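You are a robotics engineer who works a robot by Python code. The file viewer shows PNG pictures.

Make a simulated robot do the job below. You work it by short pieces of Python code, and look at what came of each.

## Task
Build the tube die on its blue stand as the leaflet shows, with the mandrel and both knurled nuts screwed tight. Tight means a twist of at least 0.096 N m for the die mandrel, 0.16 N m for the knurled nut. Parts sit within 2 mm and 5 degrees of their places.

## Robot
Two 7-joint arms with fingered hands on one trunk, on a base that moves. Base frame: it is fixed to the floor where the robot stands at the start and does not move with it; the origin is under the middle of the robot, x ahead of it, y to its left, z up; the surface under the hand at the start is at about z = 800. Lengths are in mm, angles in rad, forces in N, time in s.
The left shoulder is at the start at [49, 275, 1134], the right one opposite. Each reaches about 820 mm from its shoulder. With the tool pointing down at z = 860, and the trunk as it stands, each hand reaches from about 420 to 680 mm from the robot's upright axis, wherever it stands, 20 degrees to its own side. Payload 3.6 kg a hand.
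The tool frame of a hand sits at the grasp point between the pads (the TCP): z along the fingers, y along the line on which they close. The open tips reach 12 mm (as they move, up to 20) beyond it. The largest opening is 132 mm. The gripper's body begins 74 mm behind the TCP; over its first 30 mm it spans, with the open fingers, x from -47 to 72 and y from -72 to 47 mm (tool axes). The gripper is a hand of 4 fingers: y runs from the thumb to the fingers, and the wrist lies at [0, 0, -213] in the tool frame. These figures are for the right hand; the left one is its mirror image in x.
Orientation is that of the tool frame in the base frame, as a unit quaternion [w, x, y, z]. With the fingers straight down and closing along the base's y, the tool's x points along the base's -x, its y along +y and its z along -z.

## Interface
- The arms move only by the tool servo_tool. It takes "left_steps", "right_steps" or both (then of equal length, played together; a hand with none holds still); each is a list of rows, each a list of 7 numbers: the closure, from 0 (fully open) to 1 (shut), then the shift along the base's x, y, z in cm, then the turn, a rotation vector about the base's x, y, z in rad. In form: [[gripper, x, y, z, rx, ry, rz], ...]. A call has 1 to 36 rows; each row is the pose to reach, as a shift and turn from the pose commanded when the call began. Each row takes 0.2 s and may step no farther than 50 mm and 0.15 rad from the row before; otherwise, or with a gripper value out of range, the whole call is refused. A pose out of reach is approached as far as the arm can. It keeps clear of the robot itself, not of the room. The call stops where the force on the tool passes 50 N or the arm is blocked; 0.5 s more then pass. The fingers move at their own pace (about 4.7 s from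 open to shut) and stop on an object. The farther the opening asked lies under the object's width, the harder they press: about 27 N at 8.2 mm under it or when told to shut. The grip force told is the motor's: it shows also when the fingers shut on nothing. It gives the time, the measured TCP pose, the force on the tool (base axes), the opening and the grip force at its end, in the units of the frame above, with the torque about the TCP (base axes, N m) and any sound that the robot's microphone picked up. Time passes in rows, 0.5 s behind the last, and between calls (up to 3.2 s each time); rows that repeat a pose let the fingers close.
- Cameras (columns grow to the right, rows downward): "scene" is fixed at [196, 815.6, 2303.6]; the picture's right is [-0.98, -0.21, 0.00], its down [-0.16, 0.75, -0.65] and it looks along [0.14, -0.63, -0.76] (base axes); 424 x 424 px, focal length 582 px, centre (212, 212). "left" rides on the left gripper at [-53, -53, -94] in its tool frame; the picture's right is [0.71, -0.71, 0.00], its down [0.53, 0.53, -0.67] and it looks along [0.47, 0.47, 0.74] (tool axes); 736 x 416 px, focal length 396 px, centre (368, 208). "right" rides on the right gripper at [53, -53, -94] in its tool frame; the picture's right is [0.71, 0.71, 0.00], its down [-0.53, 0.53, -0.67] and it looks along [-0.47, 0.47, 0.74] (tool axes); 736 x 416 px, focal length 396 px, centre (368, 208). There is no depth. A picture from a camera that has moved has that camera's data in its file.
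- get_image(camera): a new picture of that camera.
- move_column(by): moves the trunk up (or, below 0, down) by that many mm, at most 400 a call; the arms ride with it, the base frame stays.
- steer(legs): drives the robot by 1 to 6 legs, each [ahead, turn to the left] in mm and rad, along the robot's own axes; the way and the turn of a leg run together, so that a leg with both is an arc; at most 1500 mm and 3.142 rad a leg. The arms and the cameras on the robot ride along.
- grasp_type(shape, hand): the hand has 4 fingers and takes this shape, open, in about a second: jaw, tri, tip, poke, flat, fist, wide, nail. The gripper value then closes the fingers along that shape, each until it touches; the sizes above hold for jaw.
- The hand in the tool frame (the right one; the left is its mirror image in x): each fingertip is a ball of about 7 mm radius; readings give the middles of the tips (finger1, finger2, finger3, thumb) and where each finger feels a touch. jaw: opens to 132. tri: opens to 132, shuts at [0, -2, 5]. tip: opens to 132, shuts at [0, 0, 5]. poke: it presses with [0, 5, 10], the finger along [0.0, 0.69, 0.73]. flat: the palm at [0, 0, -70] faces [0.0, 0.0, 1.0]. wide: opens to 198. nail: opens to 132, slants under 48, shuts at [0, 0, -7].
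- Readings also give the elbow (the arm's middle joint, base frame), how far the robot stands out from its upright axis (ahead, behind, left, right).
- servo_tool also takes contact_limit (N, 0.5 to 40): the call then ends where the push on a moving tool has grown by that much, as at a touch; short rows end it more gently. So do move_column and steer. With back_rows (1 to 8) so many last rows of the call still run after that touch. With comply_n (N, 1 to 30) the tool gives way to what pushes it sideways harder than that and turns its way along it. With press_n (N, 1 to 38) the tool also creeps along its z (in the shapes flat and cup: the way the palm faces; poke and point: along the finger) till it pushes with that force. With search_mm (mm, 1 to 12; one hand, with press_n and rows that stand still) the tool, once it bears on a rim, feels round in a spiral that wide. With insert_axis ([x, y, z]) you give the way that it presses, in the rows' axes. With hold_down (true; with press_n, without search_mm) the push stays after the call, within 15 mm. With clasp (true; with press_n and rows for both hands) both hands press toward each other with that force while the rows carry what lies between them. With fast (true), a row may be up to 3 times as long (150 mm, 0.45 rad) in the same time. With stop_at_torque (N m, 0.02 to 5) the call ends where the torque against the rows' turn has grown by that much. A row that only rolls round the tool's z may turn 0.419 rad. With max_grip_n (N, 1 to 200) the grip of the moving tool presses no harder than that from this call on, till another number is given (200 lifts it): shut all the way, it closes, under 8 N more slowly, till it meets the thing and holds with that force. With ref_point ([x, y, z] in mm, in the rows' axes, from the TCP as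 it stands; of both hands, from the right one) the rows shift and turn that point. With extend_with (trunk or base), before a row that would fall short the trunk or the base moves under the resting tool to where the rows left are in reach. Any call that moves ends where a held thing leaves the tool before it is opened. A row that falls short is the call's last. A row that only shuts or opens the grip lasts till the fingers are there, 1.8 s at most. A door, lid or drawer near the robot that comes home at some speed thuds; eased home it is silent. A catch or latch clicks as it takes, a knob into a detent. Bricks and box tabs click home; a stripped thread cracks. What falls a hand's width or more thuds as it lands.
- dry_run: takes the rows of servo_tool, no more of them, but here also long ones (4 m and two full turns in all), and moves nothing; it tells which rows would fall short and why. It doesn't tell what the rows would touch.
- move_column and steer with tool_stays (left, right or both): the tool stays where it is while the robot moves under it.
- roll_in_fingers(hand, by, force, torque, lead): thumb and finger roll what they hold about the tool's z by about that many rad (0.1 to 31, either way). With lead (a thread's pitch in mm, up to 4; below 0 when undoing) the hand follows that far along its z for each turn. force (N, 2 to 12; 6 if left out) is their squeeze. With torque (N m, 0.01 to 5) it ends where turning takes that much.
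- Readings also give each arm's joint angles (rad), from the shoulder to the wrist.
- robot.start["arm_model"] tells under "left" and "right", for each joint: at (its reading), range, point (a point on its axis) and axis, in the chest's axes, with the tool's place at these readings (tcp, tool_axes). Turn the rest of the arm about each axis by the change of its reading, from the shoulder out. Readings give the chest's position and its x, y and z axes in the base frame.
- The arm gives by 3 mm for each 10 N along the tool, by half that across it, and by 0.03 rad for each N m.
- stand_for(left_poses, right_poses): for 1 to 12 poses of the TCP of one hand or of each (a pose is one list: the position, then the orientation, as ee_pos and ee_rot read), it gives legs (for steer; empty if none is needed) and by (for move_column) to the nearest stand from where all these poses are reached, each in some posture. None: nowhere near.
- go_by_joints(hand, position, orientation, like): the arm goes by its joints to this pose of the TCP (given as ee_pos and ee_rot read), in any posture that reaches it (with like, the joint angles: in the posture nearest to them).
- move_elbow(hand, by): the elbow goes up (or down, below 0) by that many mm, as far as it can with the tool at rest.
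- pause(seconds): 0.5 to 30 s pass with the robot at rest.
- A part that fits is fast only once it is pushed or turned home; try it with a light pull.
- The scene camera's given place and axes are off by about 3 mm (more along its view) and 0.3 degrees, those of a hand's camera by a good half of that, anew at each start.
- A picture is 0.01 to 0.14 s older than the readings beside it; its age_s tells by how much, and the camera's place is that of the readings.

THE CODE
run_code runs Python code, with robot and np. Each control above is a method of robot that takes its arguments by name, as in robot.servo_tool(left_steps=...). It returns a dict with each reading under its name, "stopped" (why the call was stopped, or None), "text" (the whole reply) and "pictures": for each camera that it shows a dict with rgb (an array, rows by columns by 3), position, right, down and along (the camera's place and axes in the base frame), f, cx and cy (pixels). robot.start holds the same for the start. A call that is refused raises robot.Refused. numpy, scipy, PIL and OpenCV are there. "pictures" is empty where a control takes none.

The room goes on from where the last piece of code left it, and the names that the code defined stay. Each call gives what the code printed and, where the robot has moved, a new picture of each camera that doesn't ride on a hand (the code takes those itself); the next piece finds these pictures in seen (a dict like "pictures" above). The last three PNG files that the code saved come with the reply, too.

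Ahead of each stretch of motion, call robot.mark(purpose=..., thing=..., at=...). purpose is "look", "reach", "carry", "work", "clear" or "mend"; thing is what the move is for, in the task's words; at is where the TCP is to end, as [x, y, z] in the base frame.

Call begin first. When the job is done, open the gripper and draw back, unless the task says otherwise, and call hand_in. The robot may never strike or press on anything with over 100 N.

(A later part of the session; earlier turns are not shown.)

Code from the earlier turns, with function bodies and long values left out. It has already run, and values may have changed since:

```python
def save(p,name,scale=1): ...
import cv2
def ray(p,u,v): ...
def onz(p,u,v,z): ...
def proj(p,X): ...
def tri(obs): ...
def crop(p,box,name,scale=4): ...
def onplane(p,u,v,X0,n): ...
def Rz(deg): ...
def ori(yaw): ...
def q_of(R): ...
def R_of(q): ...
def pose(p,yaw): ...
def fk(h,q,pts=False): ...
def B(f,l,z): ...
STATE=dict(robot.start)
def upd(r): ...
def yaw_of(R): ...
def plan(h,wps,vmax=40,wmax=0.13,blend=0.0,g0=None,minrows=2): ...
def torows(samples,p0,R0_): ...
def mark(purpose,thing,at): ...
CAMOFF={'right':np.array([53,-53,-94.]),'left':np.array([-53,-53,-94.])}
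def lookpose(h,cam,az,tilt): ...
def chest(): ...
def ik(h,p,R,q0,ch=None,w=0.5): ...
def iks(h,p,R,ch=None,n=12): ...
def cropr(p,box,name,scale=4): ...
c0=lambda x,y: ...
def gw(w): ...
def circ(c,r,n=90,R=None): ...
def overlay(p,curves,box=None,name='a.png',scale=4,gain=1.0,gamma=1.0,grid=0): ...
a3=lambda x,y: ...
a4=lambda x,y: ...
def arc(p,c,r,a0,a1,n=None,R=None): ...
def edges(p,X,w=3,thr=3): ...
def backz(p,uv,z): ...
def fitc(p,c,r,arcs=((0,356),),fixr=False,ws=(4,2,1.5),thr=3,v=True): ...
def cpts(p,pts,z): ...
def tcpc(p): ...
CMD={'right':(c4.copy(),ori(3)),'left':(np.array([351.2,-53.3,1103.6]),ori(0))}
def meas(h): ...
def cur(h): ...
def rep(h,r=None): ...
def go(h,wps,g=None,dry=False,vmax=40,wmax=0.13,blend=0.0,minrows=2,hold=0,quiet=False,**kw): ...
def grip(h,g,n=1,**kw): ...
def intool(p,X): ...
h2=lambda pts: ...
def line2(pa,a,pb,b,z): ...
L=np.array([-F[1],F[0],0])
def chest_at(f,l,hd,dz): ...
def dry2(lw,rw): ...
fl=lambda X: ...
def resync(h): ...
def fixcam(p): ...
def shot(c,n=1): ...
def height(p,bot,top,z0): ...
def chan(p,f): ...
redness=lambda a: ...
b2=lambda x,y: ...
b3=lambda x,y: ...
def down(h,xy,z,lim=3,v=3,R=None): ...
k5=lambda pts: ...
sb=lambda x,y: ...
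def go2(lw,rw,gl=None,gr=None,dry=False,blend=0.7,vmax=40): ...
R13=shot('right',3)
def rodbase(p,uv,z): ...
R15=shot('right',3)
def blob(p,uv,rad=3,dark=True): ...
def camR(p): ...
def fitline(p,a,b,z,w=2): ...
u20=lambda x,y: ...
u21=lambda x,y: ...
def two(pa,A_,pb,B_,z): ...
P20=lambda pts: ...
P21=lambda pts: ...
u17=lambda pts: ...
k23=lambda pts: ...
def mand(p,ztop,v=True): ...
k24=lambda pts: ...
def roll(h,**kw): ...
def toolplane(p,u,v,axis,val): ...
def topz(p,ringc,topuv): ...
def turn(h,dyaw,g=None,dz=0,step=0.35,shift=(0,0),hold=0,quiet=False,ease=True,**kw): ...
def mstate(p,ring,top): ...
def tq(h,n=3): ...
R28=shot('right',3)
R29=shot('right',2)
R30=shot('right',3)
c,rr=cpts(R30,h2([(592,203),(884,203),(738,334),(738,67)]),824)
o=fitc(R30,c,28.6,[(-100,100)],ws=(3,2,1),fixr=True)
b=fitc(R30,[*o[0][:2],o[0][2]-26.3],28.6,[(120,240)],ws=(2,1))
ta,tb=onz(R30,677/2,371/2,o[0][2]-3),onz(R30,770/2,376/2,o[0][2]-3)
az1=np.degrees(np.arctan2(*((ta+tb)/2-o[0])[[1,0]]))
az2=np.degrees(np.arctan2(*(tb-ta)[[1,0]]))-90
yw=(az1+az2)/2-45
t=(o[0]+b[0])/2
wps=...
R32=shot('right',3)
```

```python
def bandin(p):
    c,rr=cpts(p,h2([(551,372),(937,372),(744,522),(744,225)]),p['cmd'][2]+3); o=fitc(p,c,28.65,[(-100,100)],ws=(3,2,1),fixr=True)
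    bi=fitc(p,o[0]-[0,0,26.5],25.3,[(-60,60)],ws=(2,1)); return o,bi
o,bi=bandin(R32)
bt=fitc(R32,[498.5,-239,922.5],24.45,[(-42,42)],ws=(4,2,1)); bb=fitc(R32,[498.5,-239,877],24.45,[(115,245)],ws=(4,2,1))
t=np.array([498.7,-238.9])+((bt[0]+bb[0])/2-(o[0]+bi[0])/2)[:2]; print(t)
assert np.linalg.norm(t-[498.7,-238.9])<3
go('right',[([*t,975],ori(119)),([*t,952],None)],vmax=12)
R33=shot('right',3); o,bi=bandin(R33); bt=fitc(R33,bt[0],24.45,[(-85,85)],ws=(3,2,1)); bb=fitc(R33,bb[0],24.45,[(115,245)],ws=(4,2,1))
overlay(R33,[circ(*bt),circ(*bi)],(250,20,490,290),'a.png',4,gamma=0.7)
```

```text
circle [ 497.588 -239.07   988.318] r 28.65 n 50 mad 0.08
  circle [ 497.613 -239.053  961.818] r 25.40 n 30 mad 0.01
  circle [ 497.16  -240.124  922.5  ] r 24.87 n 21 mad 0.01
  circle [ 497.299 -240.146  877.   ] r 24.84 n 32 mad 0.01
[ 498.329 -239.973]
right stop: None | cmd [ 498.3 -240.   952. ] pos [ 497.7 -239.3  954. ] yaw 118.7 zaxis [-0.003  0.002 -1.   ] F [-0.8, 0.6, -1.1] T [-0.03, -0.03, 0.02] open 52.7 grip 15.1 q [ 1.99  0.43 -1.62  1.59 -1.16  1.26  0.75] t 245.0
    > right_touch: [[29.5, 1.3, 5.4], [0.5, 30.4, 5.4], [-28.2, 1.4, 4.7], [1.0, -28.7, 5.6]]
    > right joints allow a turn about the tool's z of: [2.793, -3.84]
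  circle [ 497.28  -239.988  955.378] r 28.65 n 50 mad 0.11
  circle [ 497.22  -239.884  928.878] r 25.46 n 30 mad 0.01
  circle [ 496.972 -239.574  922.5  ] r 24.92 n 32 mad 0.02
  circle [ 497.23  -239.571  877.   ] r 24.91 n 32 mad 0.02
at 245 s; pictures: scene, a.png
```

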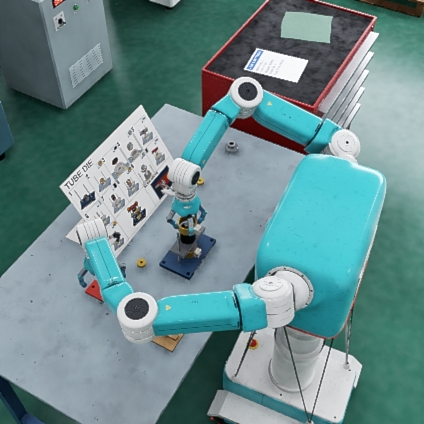

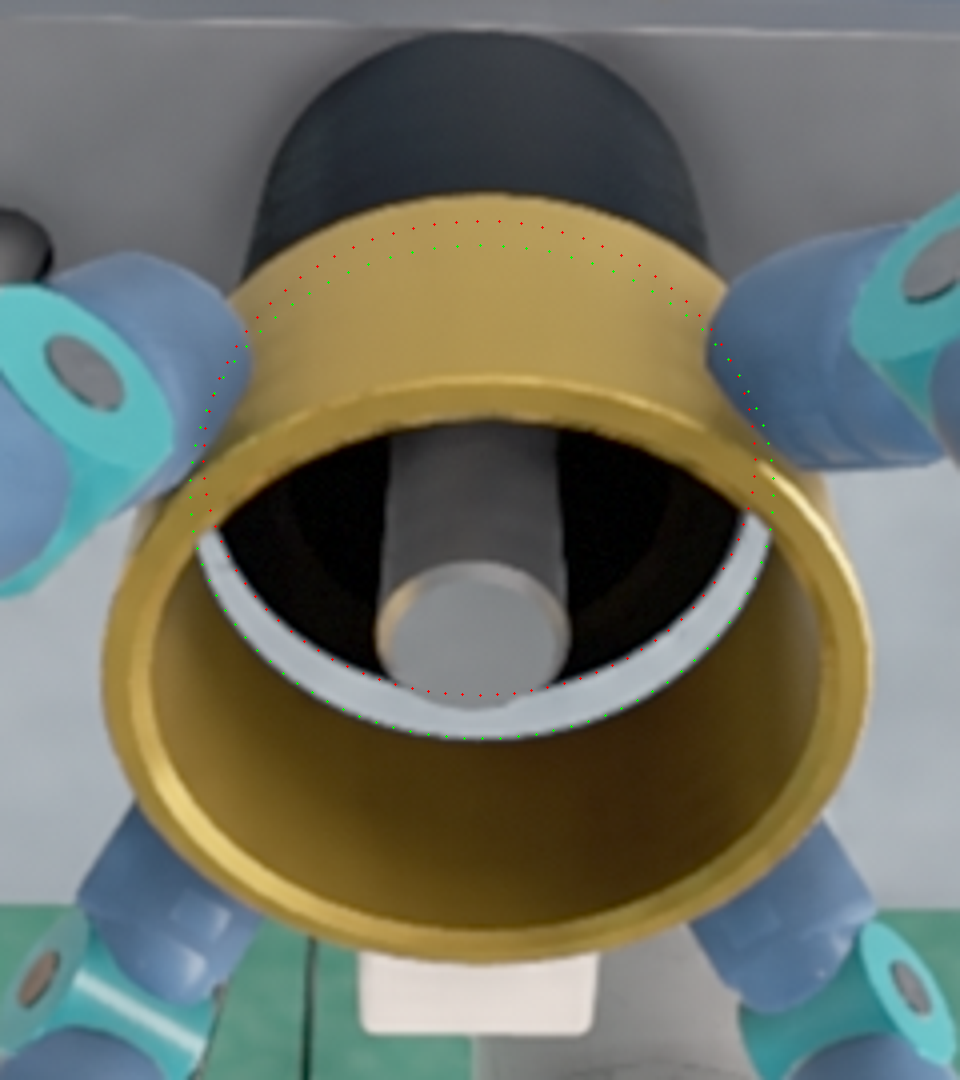

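```python
t=t+[0.4,0.2]
down('right',t,897,lim=5,v=4)
R34=shot('right',3); overlay(R34,[],(250,20,490,330),'a.png',3,gamma=0.7)
```

```text
right stop: stopped in row 16 (right hand): the force on the tool changed by as much as was asked; the commanded pose now lies on the row's line, as far along as the tool got | cmd [ 498.7 -239.8  901.7] pos [ 497.6 -239.1  903.7] yaw 118.7 zaxis [-0.002  0.004 -1.   ] F [0.0, 0.5, 0.0] T [0.02, 0.02, -0.04] open 53.5 grip 14.9 q [ 1.93  0.39 -1.69  1.6  -1.23  1.17  0.78] t 248.9
    > right_touch: [[29.2, 0.7, 4.6], [0.3, 30.3, 5.2], [-27.8, 0.4, 3.7], [1.5, -28.0, 5.5]]
    > right joints allow a turn about the tool's z of: [2.443, -3.84]
    > stopped in row 16 (right hand): the force on the tool changed by as much as was asked; the commanded pose now lies on the row's line, as far along as the tool got
at 249 s; pictures: scene, a.png
```

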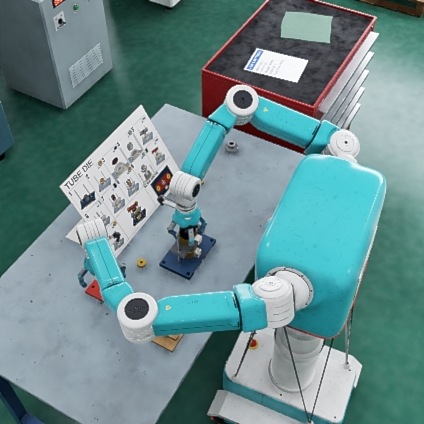

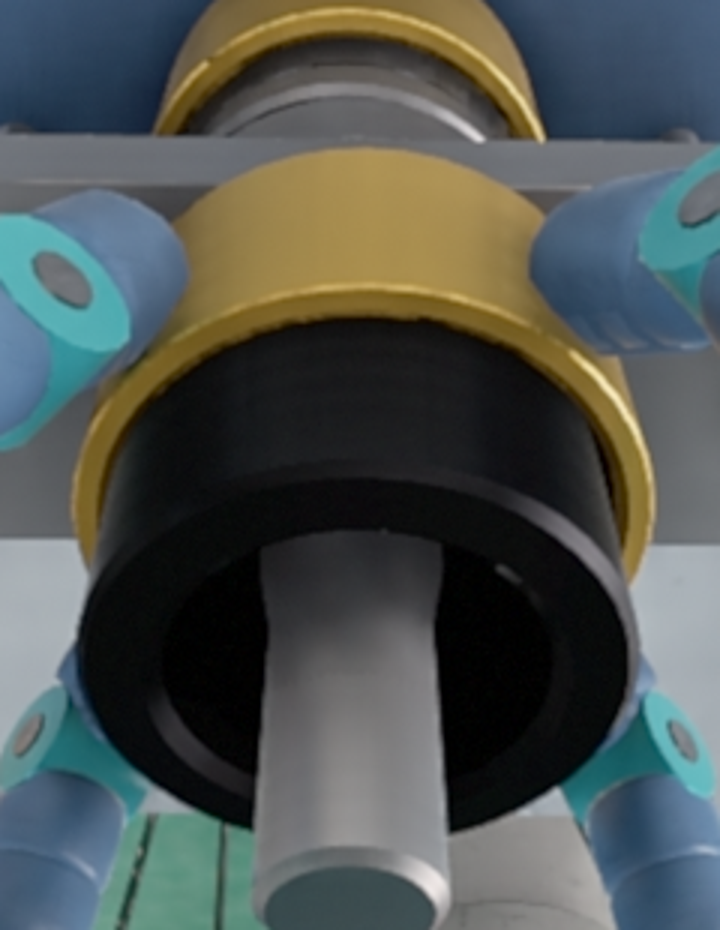

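```python
dr,e=tri([(R13,670/2,479/2),(R15,650/2,714.5/2)]); print(dr,e)
mark('clear','heater band',[*t,1005])
grip('right',gw(72),1)
go('right',[([*t,1005],None)],vmax=30,quiet=True)
R35=shot('right',3)
mark('reach','die ring',[dr[0],dr[1],828])
wps=[([485,-380,1010],None),([dr[0],dr[1],940],ori(118.3)),([dr[0],dr[1],875],None)]
if go('right',wps,dry=True,blend=0.7)['text'].startswith('every'): go('right',wps,g=gw(46),blend=0.7)
R36=shot('right',3); overlay(R35,[],(220,0,520,190),'a.png',4); overlay(R36,[],(250,20,490,260),'b.png',4)
```

```text
[ 456.562 -737.534  829.719] [np.float64(0.22502319612081628), np.float64(0.22502319612044183)]
right stop: None | cmd [ 498.7 -239.8  901.7] pos [ 497.5 -239.5  903.2] yaw 118.7 zaxis [-0.002  0.004 -1.   ] F [0.3, -0.8, -0.3] T [0.02, 0.03, 0.03] open 71.4 grip 0.1 q [ 1.93  0.39 -1.7   1.6  -1.23  1.17  0.78] t 250.2
    > left_mean force: [-0.14, 0.2, 0.04]
    > right_mean force: [0.12, 0.5, 0.52]
    > right joints allow a turn about the tool's z of: [2.443, -3.84]
    tips [[43.7, 0.2, 5.1], [0.1, 40.9, 4.8], [-42.1, 0.4, 5.0], [-0.2, -42.3, 5.1]]
17 every row is in reach
right stop: None | cmd [ 456.6 -737.5  875. ] pos [ 454.8 -736.9  877.3] yaw 118.2 zaxis [-0.005 -0.001 -1.   ] F [0.2, 0.8, -0.3] T [-0.03, -0.01, 0.01] open 47.1 grip 0.0 q [ 1.58  1.48 -1.81  1.64 -1.32  1.18 -0.31] t 255.7
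    > right joints allow a turn about the tool's z of: [3.316, -2.618]
at 256 s; pictures: scene, a.png, b.png
```

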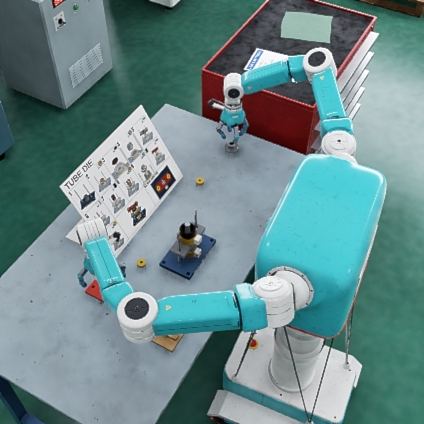

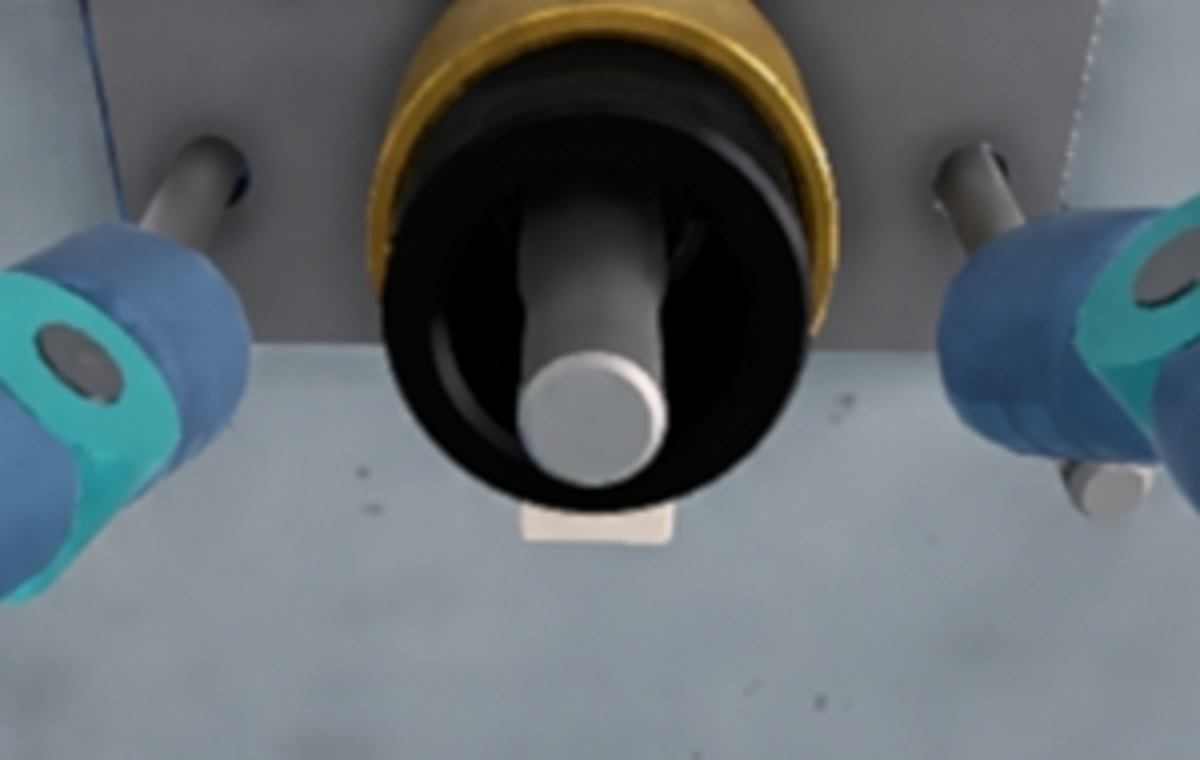

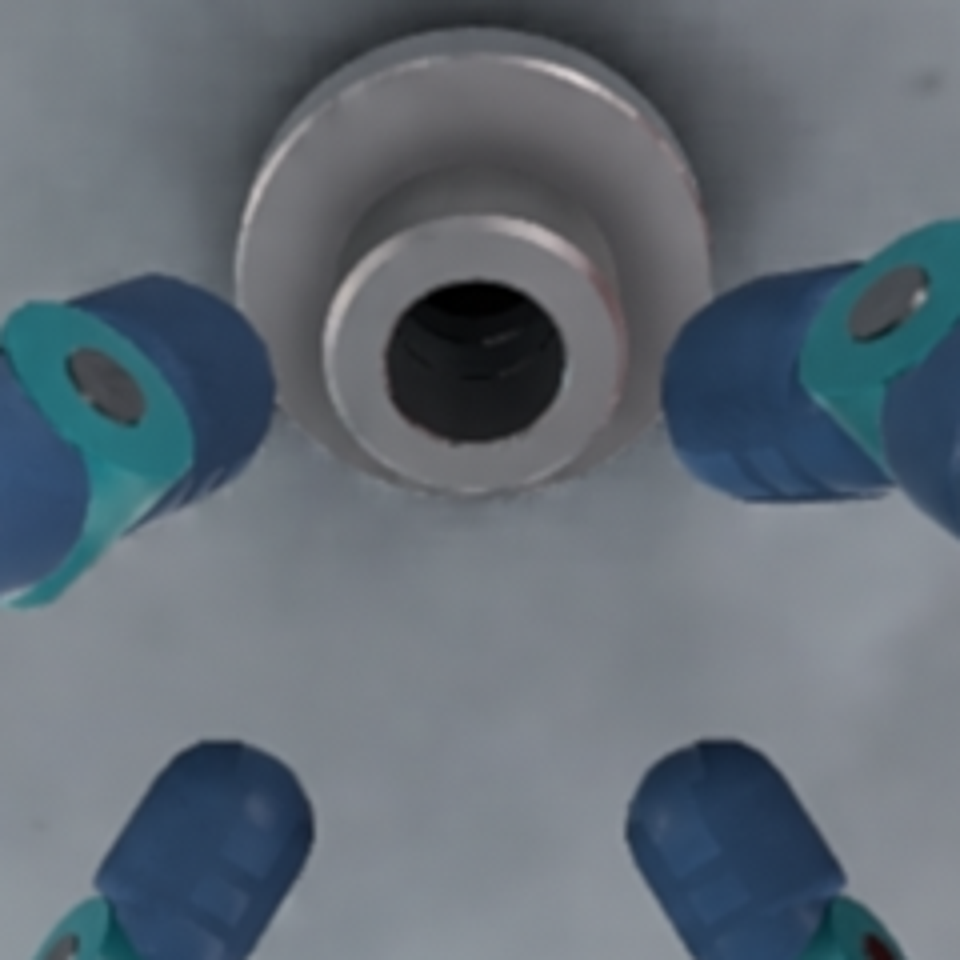

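```python
k36=lambda pts:[(250+x/4,20+y/4) for x,y in pts]
c,rr=cpts(R36,k36([(385,362),(567,360),(476,280),(476,444)]),828); bo=fitc(R36,c,rr,ws=(2,1))
b13=fitc(R13,dr,8.7,ws=(2,1)); b15=fitc(R15,dr,8.7,ws=(2,1))
c,rr=cpts(R36,k36([(322,358),(630,355),(476,214),(476,493)]),827); no=fitc(R36,c,rr,ws=(1.5,1))
for z in [811,813,815]: print(cpts(R36,k36([(235,280),(713,275),(474,50),(330,462),(620,455)]),z))
```

```text
circle [ 458.208 -738.445  828.   ] r 8.79 n 84 mad 0.04
  circle [ 456.213 -737.725  829.719] r 8.68 n 89 mad 0.13
  circle [ 455.675 -736.998  829.719] r 8.75 n 89 mad 0.13
  circle [ 458.013 -738.437  827.   ] r 14.97 n 86 mad 0.04
(array([ 456.776, -737.894,  811.   ]), np.float64(25.48965827521522))
(array([ 457.717, -738.169,  813.   ]), np.float64(25.166233851401962))
(array([ 458.659, -738.444,  815.   ]), np.float64(24.84280942758658))
at 256 s; pictures: none, as the robot has not moved
```

```python
go('right',[([458.1,-738.4,828],None)],g=gw(42),vmax=20)
R37=shot('right',2)
grip('right',1,3,max_grip_n=14)
R38=shot('right',2)
mark('carry','die ring',[498.7,-239.5,947])
if 23<STATE['right_opening']<31:
    wps=[([458.1,-738.4,900],None),([488,-370,1010],None),([498.7,-239.5,1012],None),([498.7,-239.5,1000],None)]
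    if go('right',wps,dry=True,blend=0.6,vmax=35)['text'].startswith('every'): go('right',wps,blend=0.6,vmax=35)
R39=shot('right',3); overlay(R39,[],None,'a.png',2,gamma=0.8); overlay(R38,[],(250,20,490,260),'b.png',3)
```

```text
right stop: None | cmd [ 458.1 -738.4  828. ] pos [ 456.8 -739.   830.3] yaw 118.2 zaxis [-0.005 -0.001 -1.   ] F [-0.9, -0.8, 0.4] T [0.0, 0.01, 0.0] open 42.4 grip 0.1 q [ 1.48  1.42 -1.82  1.6  -1.35  1.08 -0.3 ] t 256.9
    > right joints allow a turn about the tool's z of: [3.316, -2.618]
right stop: None | cmd [ 458.1 -738.4  828. ] pos [ 456.7 -739.   830. ] yaw 118.2 zaxis [-0.005 -0.001 -1.   ] F [-1.0, 0.2, -0.1] T [0.0, 0.02, 0.0] open 29.8 grip 13.7 q [ 1.48  1.42 -1.82  1.6  -1.35  1.08 -0.3 ] t 258.7
    > left_mean force: [-0.08, -0.02, -0.06]
    > right_mean force: [0.1, -0.16, 0.31]
    > right_touch: [[14.2, 1.8, 3.0], [-1.4, 18.0, 3.1], [-15.4, 2.1, 3.1], [1.2, -11.4, 3.4]]
    > right joints allow a turn about the tool's z of: [3.316, -2.618]
    tips [[19.4, -0.2, 2.9], [-0.6, 22.6, 4.6], [-18.4, 0.1, 2.4], [0.3, -14.1, 3.4]]
20 every row is in reach
right stop: None | cmd [ 498.7 -239.5 1000. ] pos [ 496.9 -238.5 1001.8] yaw 118.0 zaxis [-0.004 -0.002 -1.   ] F [-0.1, -0.4, -1.8] T [-0.02, -0.01, -0.01] open 29.2 grip 14.0 q [ 2.06  0.46 -1.57  1.56 -1.08  1.35  0.73] t 263.2
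    > right_touch: [[14.5, 1.3, 2.9], [-0.4, 18.1, 3.7], [-15.0, 0.7, 3.1], [1.1, -11.9, 4.3]]
    > right joints allow a turn about the tool's z of: [2.967, -3.84]
at 263 s; pictures: scene, a.png, b.png
```

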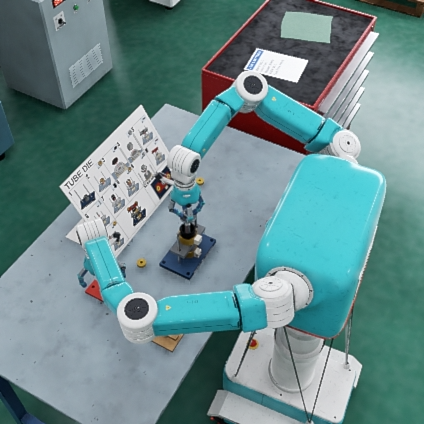

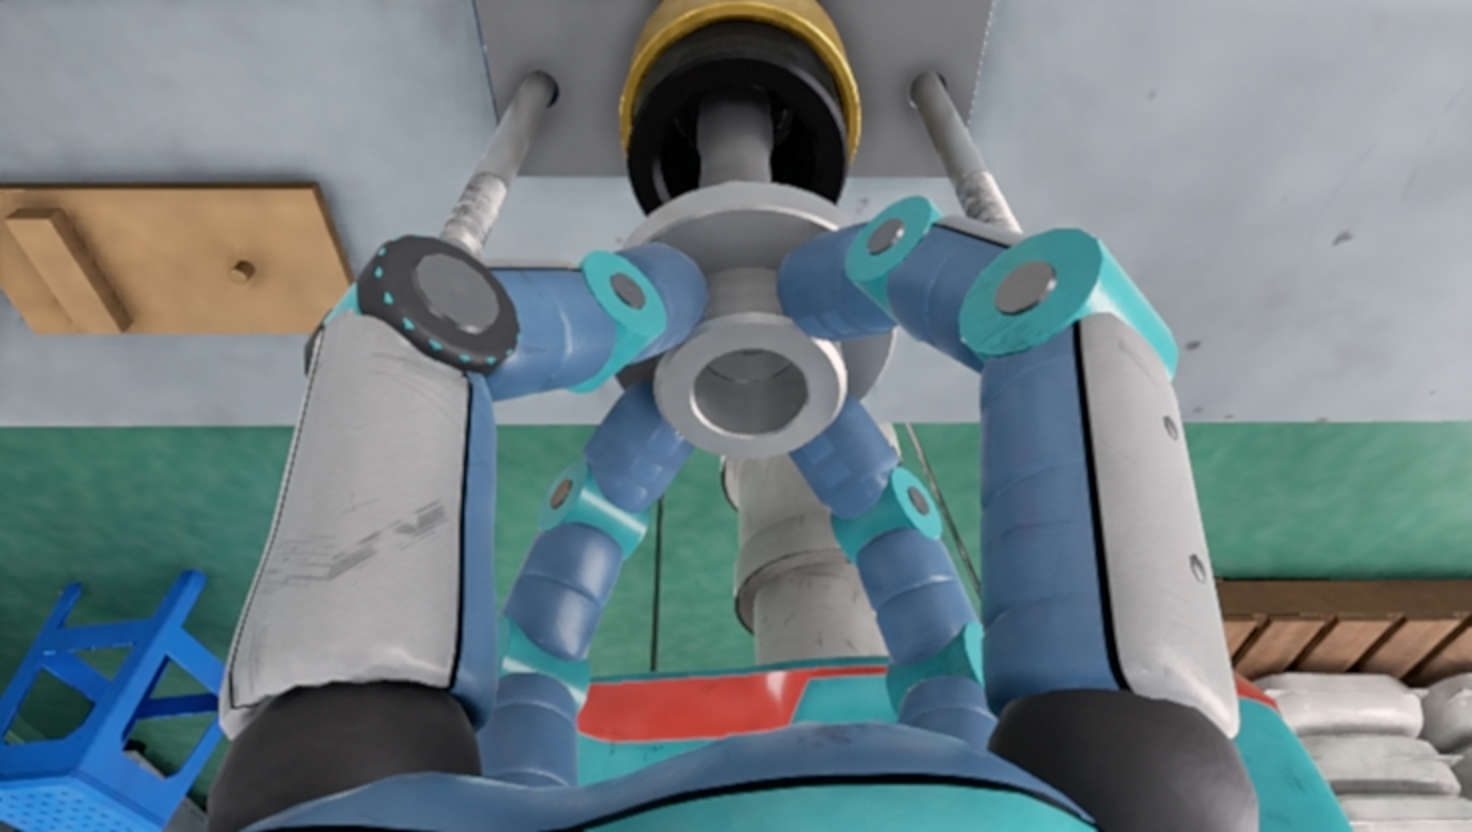

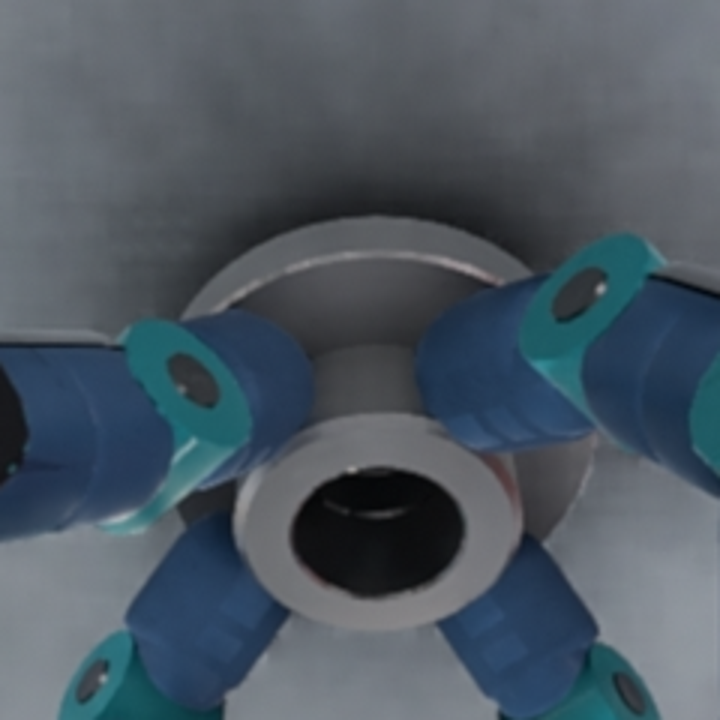

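```python
def ringin(p):
    z=p['cmd'][2]
    c,rr=cpts(p,h2([(693,393),(808,390),(751,348),(751,437)]),z); bo=fitc(p,c,rr,[(60,300)],ws=(1.5,1))
    c,rr=cpts(p,h2([(751,182),(660,210),(838,205),(700,190),(800,189)]),z-22); fb=fitc(p,c,rr,[(135,225)],ws=(2,1))
    c,rr=cpts(p,h2([(655,390),(847,388),(751,458),(751,312)]),z-1); print('  nose',c,rr)
    return bo,fb
print('on table'); ringin(R38); print(R38['cmd'])
bo,fb=ringin(R39)
bt=fitc(R39,[498,-239,923.5],24.7,[(55,90),(270,305)],ws=(4,2,1)); bd=fitc(R39,[498,-239,904.5],28.65,[(80,130),(230,280)],ws=(3,2,1))
print('rods',(onz(R39,538/2,88/2,878.5)+onz(R39,927/2,90/2,878.5))/2)
overlay(R39,[circ(*bo),circ(*fb),circ(*bt),circ(*bd)],(280,0,470,240),'a.png',5,gamma=0.7)
```

```text
on table
  circle [ 454.263 -739.517  828.   ] r 9.01 n 42 mad 0.09
  circle [ 453.722 -739.37   806.   ] r 25.31 n 21 mad 0.02
  nose [ 454.686 -739.56   827.   ] 14.963224209408413
[ 458.1 -738.4  828. ]
  circle [ 494.923 -240.843 1000.   ] r 8.87 n 60 mad 0.04
  circle [ 494.784 -240.678  978.   ] r 24.88 n 19 mad 0.03
  nose [ 494.657 -240.821  999.   ] 15.016782874222367
  circle [ 497.024 -239.835  923.5  ] r 24.86 n 13 mad 0.05
  circle [ 497.09  -240.013  904.5  ] r 28.85 n 22 mad 0.08
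rods [ 498.368 -239.086  878.5  ]
at 263 s; pictures: a.png
```

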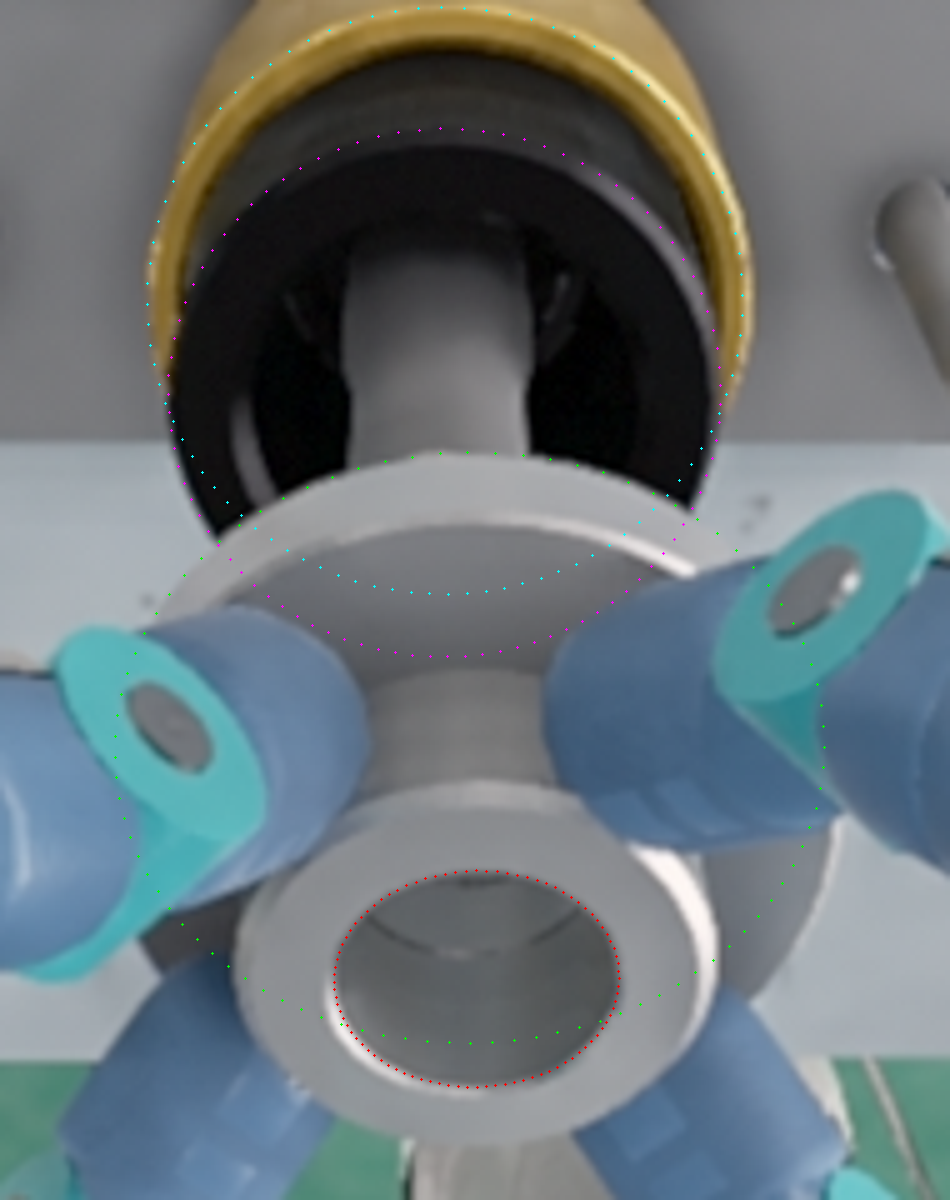

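```python
t=np.array([498.7+2.8,-239.5+1.2])
go('right',[([*t,985],None)],vmax=8,quiet=True)
down('right',t,942,lim=4,v=2.5)
R40=shot('right',3); overlay(R40,[],(260,30,480,250),'a.png',5,gamma=0.7)
```

```text
right stop: stopped in row 19 (right hand): the force on the tool changed by as much as was asked; the commanded pose now lies on the row's line, as far along as the tool got | cmd [ 501.5 -238.3  948.1] pos [ 500.6 -237.7  949.7] yaw 118.0 zaxis [-0.004 -0.002 -1.   ] F [-0.4, 0.4, -0.7] T [-0.03, 0.0, -0.03] open 29.6 grip 14.3 q [ 1.99  0.42 -1.63  1.57 -1.16  1.26  0.76] t 268.8
    > right_touch: [[13.4, 1.7, 3.2], [-1.0, 18.9, 4.0], [-15.1, 2.0, 3.2], [1.1, -11.4, 4.3]]
    > right joints allow a turn about the tool's z of: [2.793, -3.84]
    > stopped in row 19 (right hand): the force on the tool changed by as much as was asked; the commanded pose now lies on the row's line, as far along as the tool got
at 269 s; pictures: scene, a.png
```

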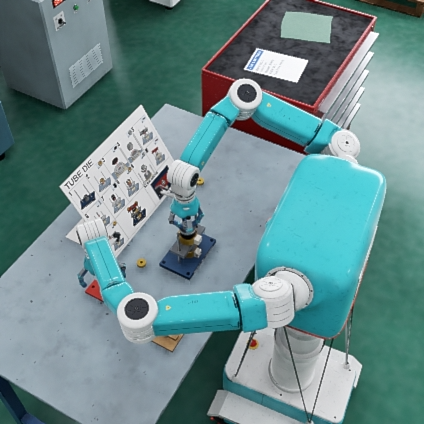

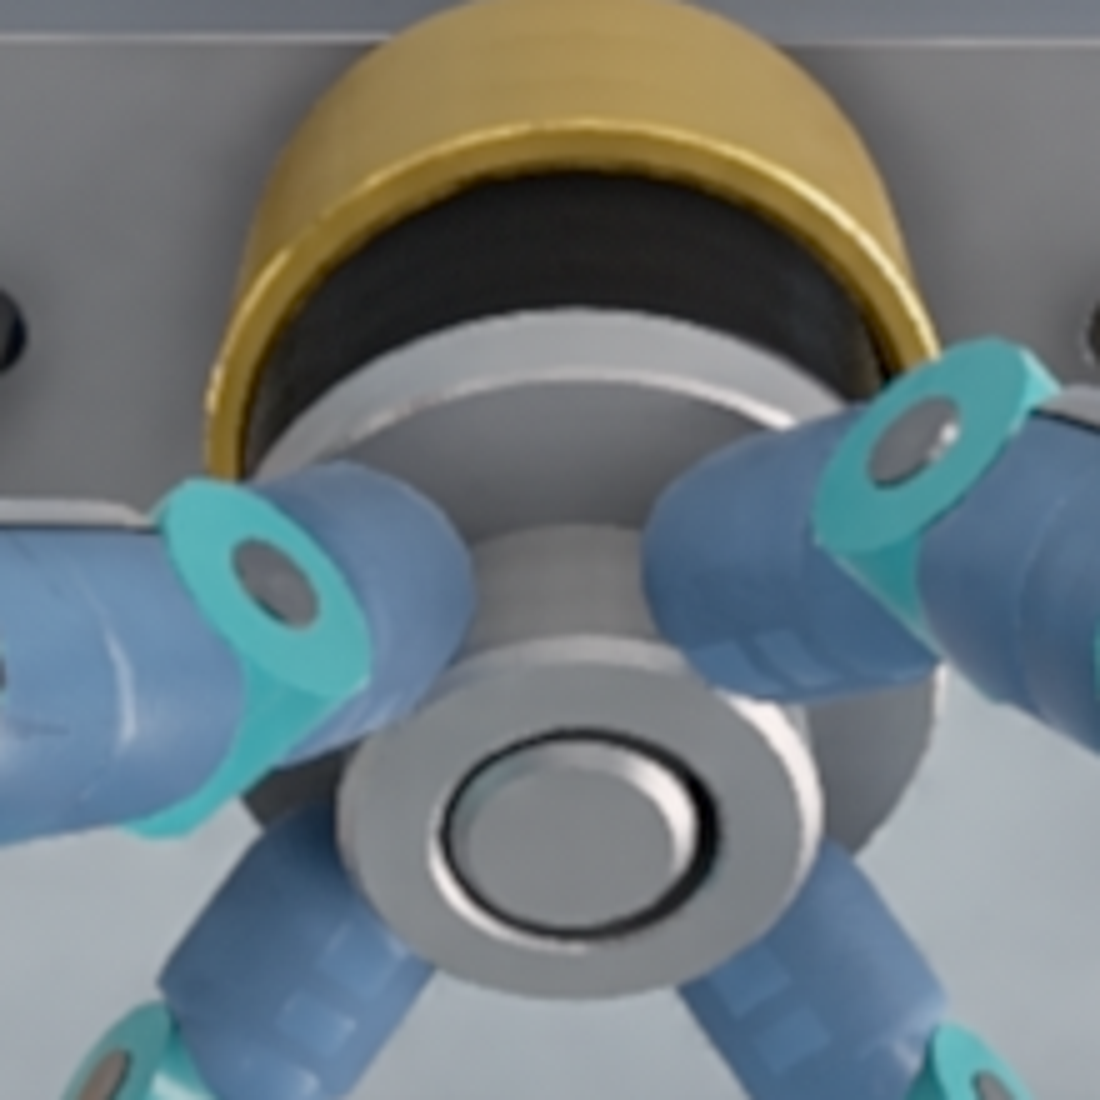

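```python
mark('clear','die ring',[*t,1005])
grip('right',gw(46),1)
R41=shot('right',2)
go('right',[([*t,995],None)],vmax=25,quiet=True)
R42=shot('right',3)
n2=np.array([533.5,-549.5])
mark('reach','knurled nut',[*n2,812])
wps=[([500,-300,1010],ori(130)),([*n2,950],ori(215)),([*n2,870],ori(250))]
if go('right',wps,dry=True,blend=0.7)['text'].startswith('every'): go('right',wps,g=gw(50),blend=0.7)
R43=shot('right',3); overlay(R42,[],(180,0,560,220),'a.png',4,gamma=0.8); save(R43,'b.png',2)
L33=shot('left',3); print(L33['pos0']-L33['R'].apply(CAMOFF['left'])-L33['cmd'],L33['tcp']-L33['cmd'])
for z in [807,809]:
    ha=fitc(L33,onz(L33,512/2,154/2,z),4.7,[(-120,60)],v=False,ws=(2,1)); hb=fitc(L33,onz(L33,965/2,154/2,z),4.7,v=False,ws=(2,1)); hc=fitc(L33,onz(L33,739/2,153/2,z),15.3,ws=(2,1))
    a,b=onz(L33,479/2,251/2,z),onz(L33,997/2,250/2,z)
    print(z,ha,hb,np.linalg.norm(a-b),np.degrees(np.arctan2(*(a-b)[[1,0]])))
    e1=onz(L33,740/2,41/2,z); print('width',(a-e1)@L,'bottom',onplane(L33,740/2,27/2,e1,L))
```

```text
right stop: None | cmd [ 501.5 -238.3  948.1] pos [ 500.4 -237.5  949.6] yaw 118.0 zaxis [-0.004 -0.002 -1.   ] F [-0.3, 0.6, -0.5] T [-0.02, 0.04, 0.03] open 46.3 grip 0.0 q [ 1.99  0.42 -1.63  1.57 -1.16  1.26  0.76] t 270.3
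    > left_mean force: [-0.11, 0.07, 0.15]
    > right_mean force: [-0.24, -0.05, -0.29]
    > right joints allow a turn about the tool's z of: [2.793, -3.84]
    tips [[29.3, -0.6, 5.1], [0.2, 28.8, 5.2], [-29.3, -0.5, 4.9], [-0.5, -29.5, 5.3]]
20 every row is in reach
right stop: None | cmd [ 533.5 -549.5  870. ] pos [ 532.3 -550.   871.7] yaw -110.2 zaxis [ 0.002  0.001 -1.   ] F [0.2, 0.5, -0.2] T [0.02, -0.01, 0.03] open 51.0 grip 0.1 q [ 1.5   1.07 -1.52  1.67 -1.47  1.31 -2.1 ] t 276.0
    > right joints allow a turn about the tool's z of: [5.061, -0.873]
[-0.404 -1.935 -0.751] [ 1.216 -1.257 -0.7  ]
  circle [697.183 -34.423 807.   ] r 15.68 n 89 mad 0.05
807 (array([747.442, -49.817, 807.   ]), np.float64(4.377117879471016)) (array([647.262, -18.879, 807.   ]), np.float64(4.786746298393089)) 130.4084948795192 -17.1014554134634
width 49.6719710223067 bottom [690.064 -58.057 797.39 ]
  circle [696.954 -35.281 809.   ] r 15.51 n 89 mad 0.05
809 (array([746.694, -50.47 , 809.   ]), np.float64(4.2830547512081)) (array([647.595, -19.901, 809.   ]), np.float64(4.730051161564744)) 128.92735386487496 -17.101455413463384
width 49.10781150472829 bottom [689.912 -58.64  799.499]
at 276 s; pictures: scene, a.png, b.png
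```

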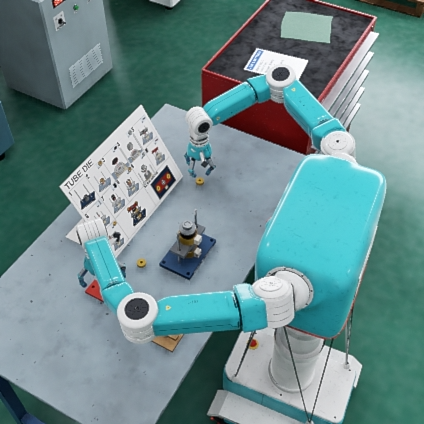

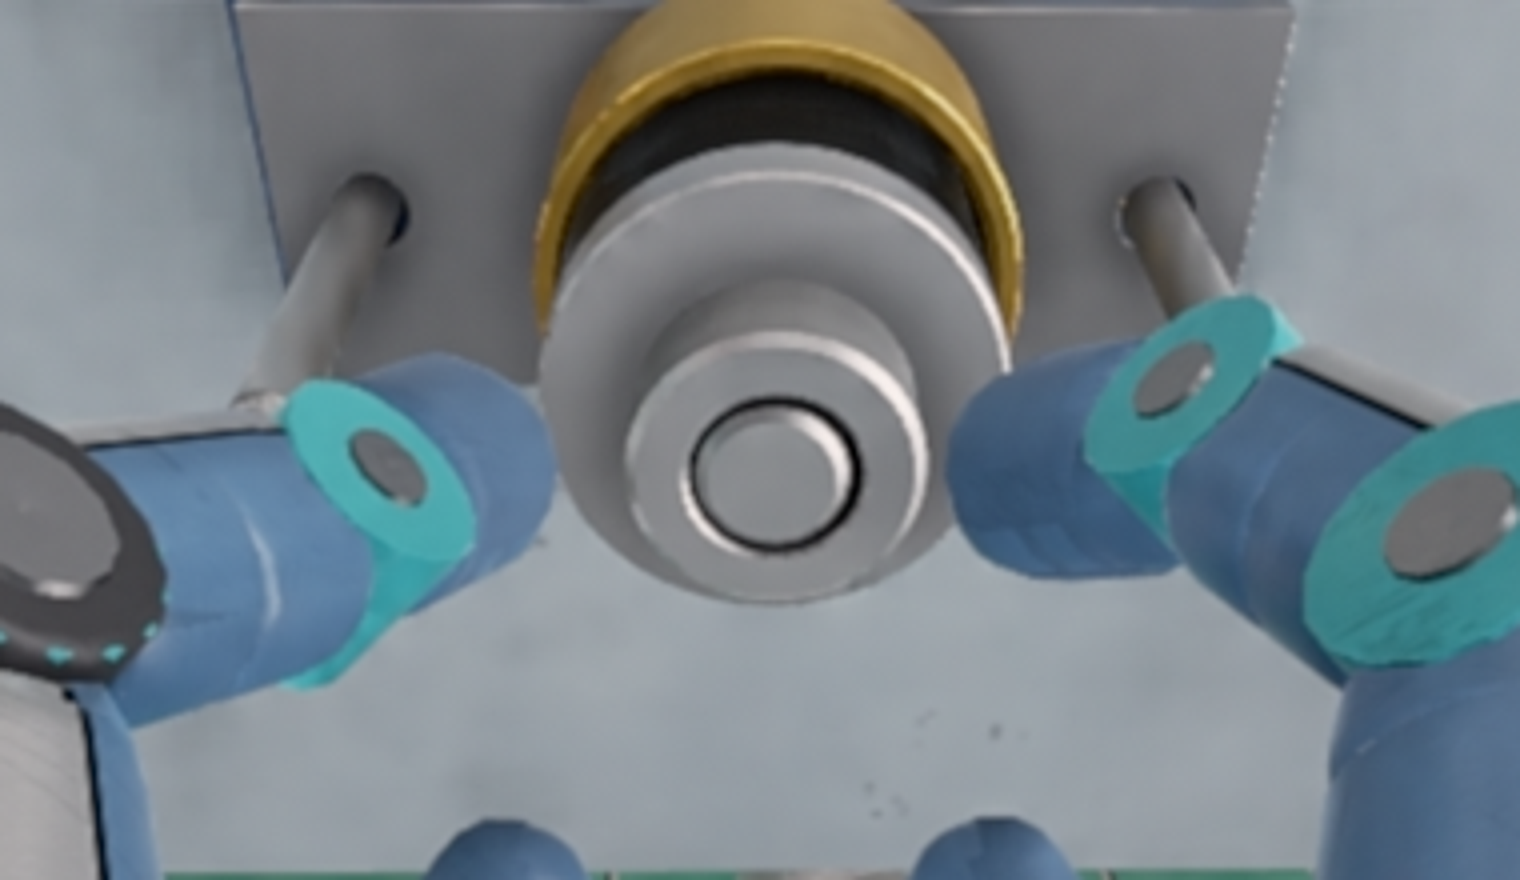

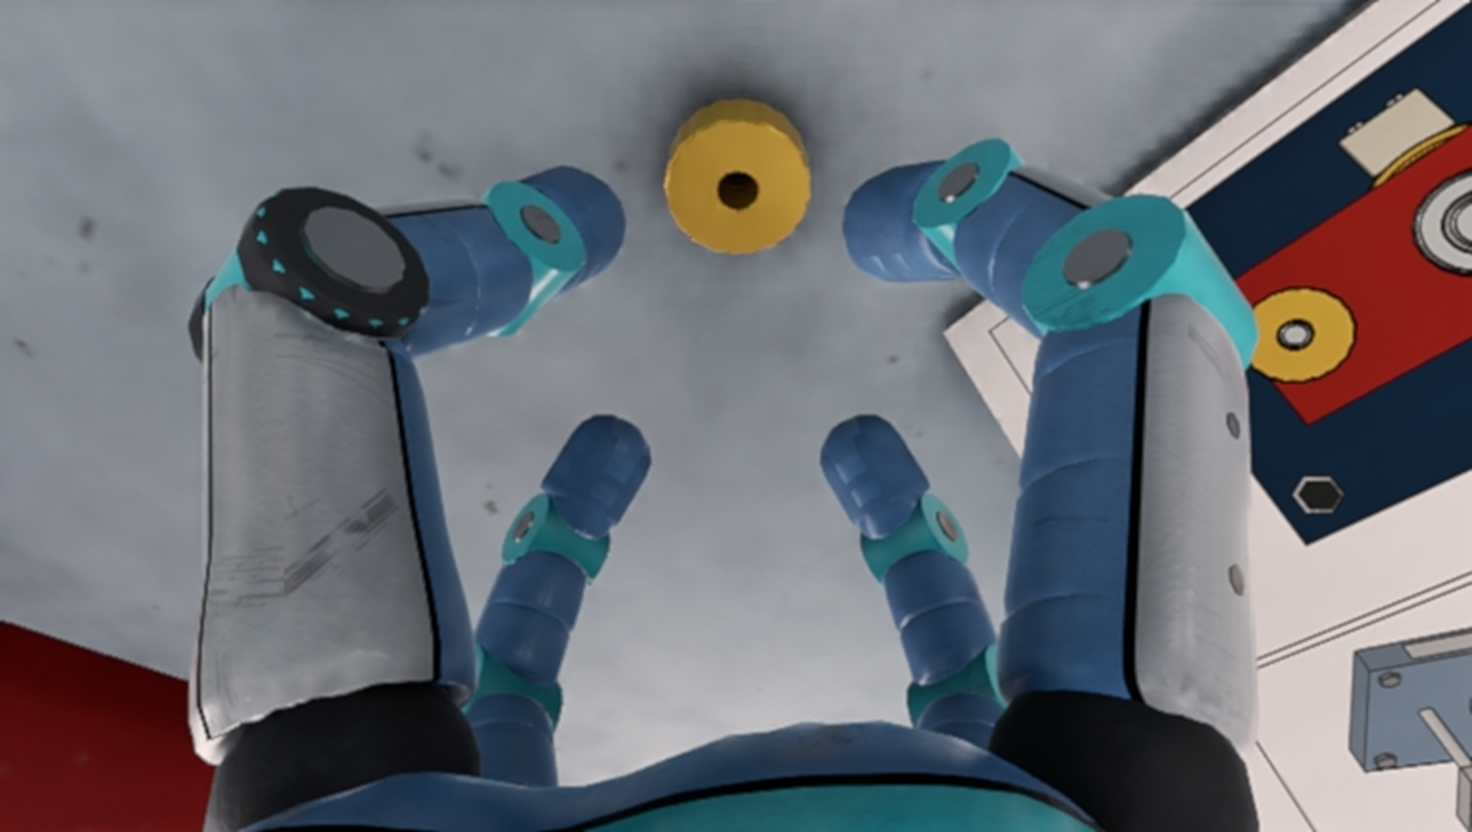

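```python
mark('reach','clamp plate',[696.8,-35.8,813])
go('left',[([696.8,-35.8,824],ori(-62.2))],g=gw(92),vmax=25,quiet=True)
L34=shot('left',2)
hc=fitc(L34,[696.8,-35.8,810.3],15.4,ws=(4,2,1))
down('left',hc[0][:2] if np.linalg.norm(hc[0][:2]-[696.8,-35.8])<2 else [696.8,-35.8],813.0,lim=2,v=2.5)
grip('left',1,3,max_grip_n=22)
L35=shot('left',2); save(L35,'a.png',2)
```

```text
circle [697.112 -36.372 810.3  ] r 15.38 n 89 mad 0.07
left stop: None | cmd [697.1 -36.4 813. ] pos [699.2 -37.3 814. ] yaw -62.0 zaxis [-0.003  0.007 -1.   ] F [-0.4, -0.5, 0.9] T [-0.02, -0.06, 0.0] open 90.2 grip 0.1 q [ 1.24  0.82 -1.2   1.29 -1.7   1.45 -1.74] t 279.4
    > left_touch: [-, [-1.7, 54.0, 13.1], -, -]
    > left joints allow a turn about the tool's z of: [1.222, -4.712]
left stop: None | cmd [697.1 -36.4 813. ] pos [699.5 -37.9 812.3] yaw -62.0 zaxis [-0.004  0.005 -1.   ] F [-0.4, 1.2, -0.9] T [0.0, -0.05, -0.01] open 66.6 grip 21.9 q [ 1.24  0.82 -1.2   1.29 -1.7   1.45 -1.74] t 281.3
    > left_mean force: [0.11, 0.11, 0.74]
    > left_touch: [[-35.5, 2.1, 4.9], [-2.1, 38.9, 4.6], [39.7, -1.4, 5.4], [2.1, -35.7, 5.0]]
    > right_mean force: [-0.05, -0.04, 0.18]
    > left joints allow a turn about the tool's z of: [1.222, -4.712]
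    tips [[-39.4, -0.6, 4.5], [0.0, 42.5, 4.3], [41.6, 0.1, 5.5], [0.1, -39.1, 4.7]]
at 281 s; pictures: scene, a.png
```

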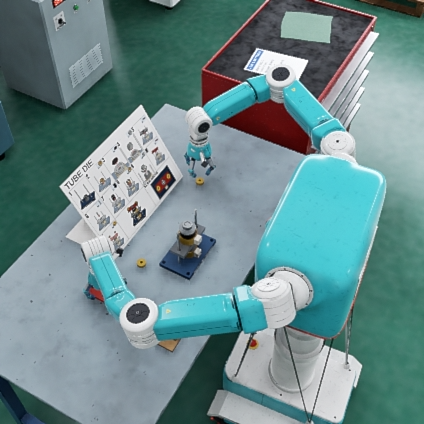

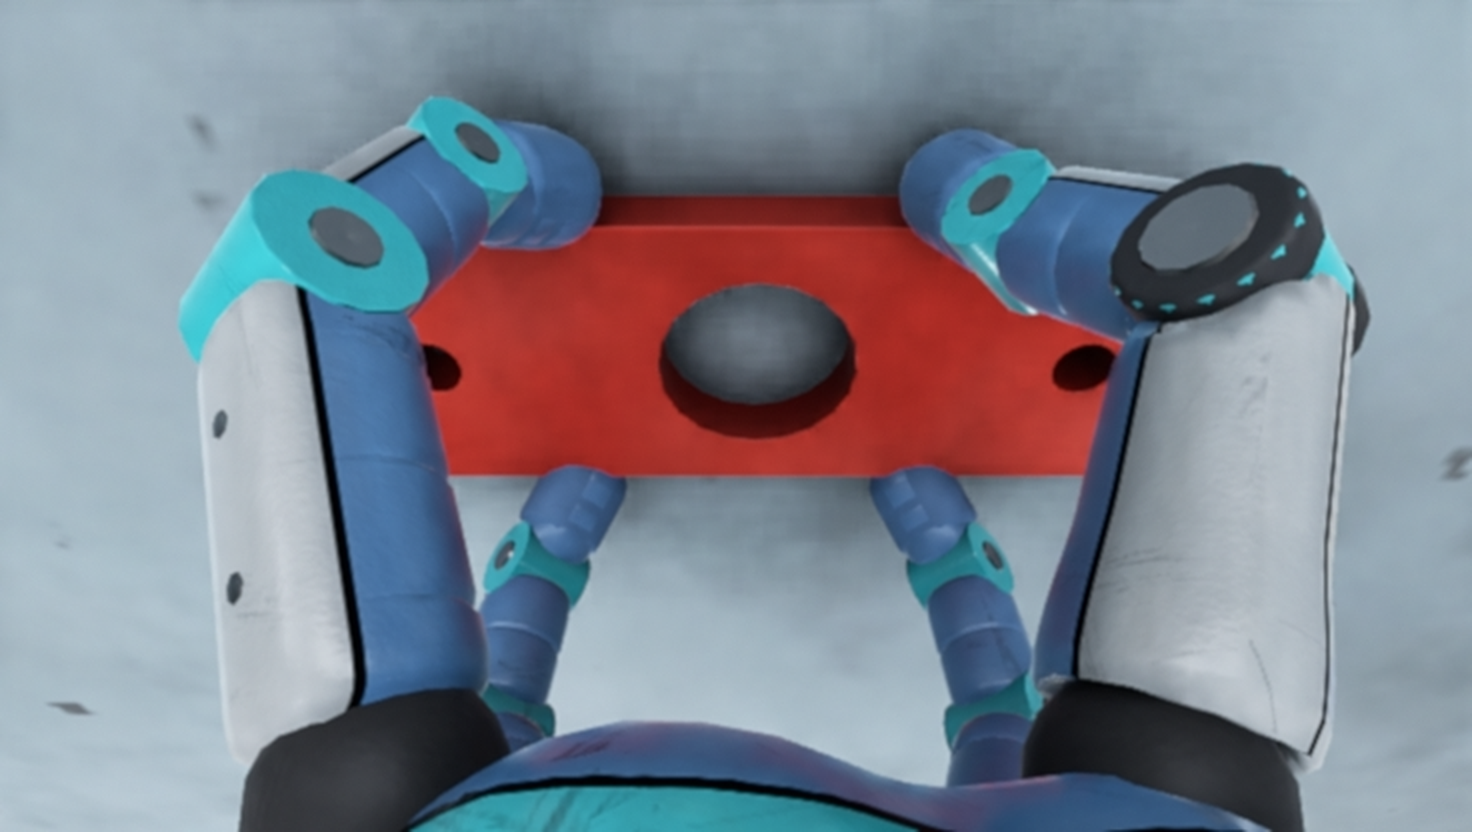

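```python
mark('carry','clamp plate',[499.5,-239.5,948])
p0=CMD['left'][0]
go('left',[([p0[0],p0[1],838],None)],vmax=12)
L36=shot('left',2)
sh=cv2.phaseCorrelate(redness(L35['rgb'][90:245,305:450]),redness(L36['rgb'][90:245,305:450])); print(sh)
if np.hypot(*sh[0])<3 and STATE['left_opening']>62:
    wps=[([670,-45,920],ori(-45)),([560,-150,1005],ori(10)),([499.5,-239.0,1005],ori(28.2))]
    if go('left',wps,dry=True,blend=0.7,vmax=32)['text'].startswith('every'): go('left',wps,blend=0.7,vmax=32)
L37=shot('left',3); save(L37,'a.png',2)
```

```text
left stop: None | cmd [697.1 -36.4 838. ] pos [696.9 -36.4 837.8] yaw -62.0 zaxis [-0.007  0.004 -1.   ] F [0.5, -1.1, -3.8] T [-0.01, -0.01, 0.0] open 66.7 grip 22.0 q [ 1.27  0.85 -1.19  1.33 -1.68  1.49 -1.73] t 282.8
    > left_touch: [[-36.3, 1.8, 5.0], [-1.8, 39.2, 5.5], [39.8, -1.6, 5.2], [2.3, -35.8, 5.0]]
    > left joints allow a turn about the tool's z of: [1.222, -4.712]
((-0.07518727763739719, 0.22814097465675331), 0.9067463333125053)
16 every row is in reach
left stop: None | cmd [ 499.5 -239.  1005. ] pos [ 499.6 -237.5 1004.6] yaw 28.0 zaxis [-0.006  0.    -1.   ] F [1.2, -0.4, -3.8] T [0.02, -0.02, -0.01] open 66.7 grip 21.9 q [ 1.68  0.54 -1.12  1.7  -1.42  1.72  0.65] t 286.5
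    > left_touch: [[-36.0, 2.6, 4.9], [-2.4, 39.2, 5.3], [39.5, -2.0, 4.4], [1.8, -35.8, 4.5]]
    > left joints allow a turn about the tool's z of: [3.665, -2.443]
at 286 s; pictures: scene, a.png
```

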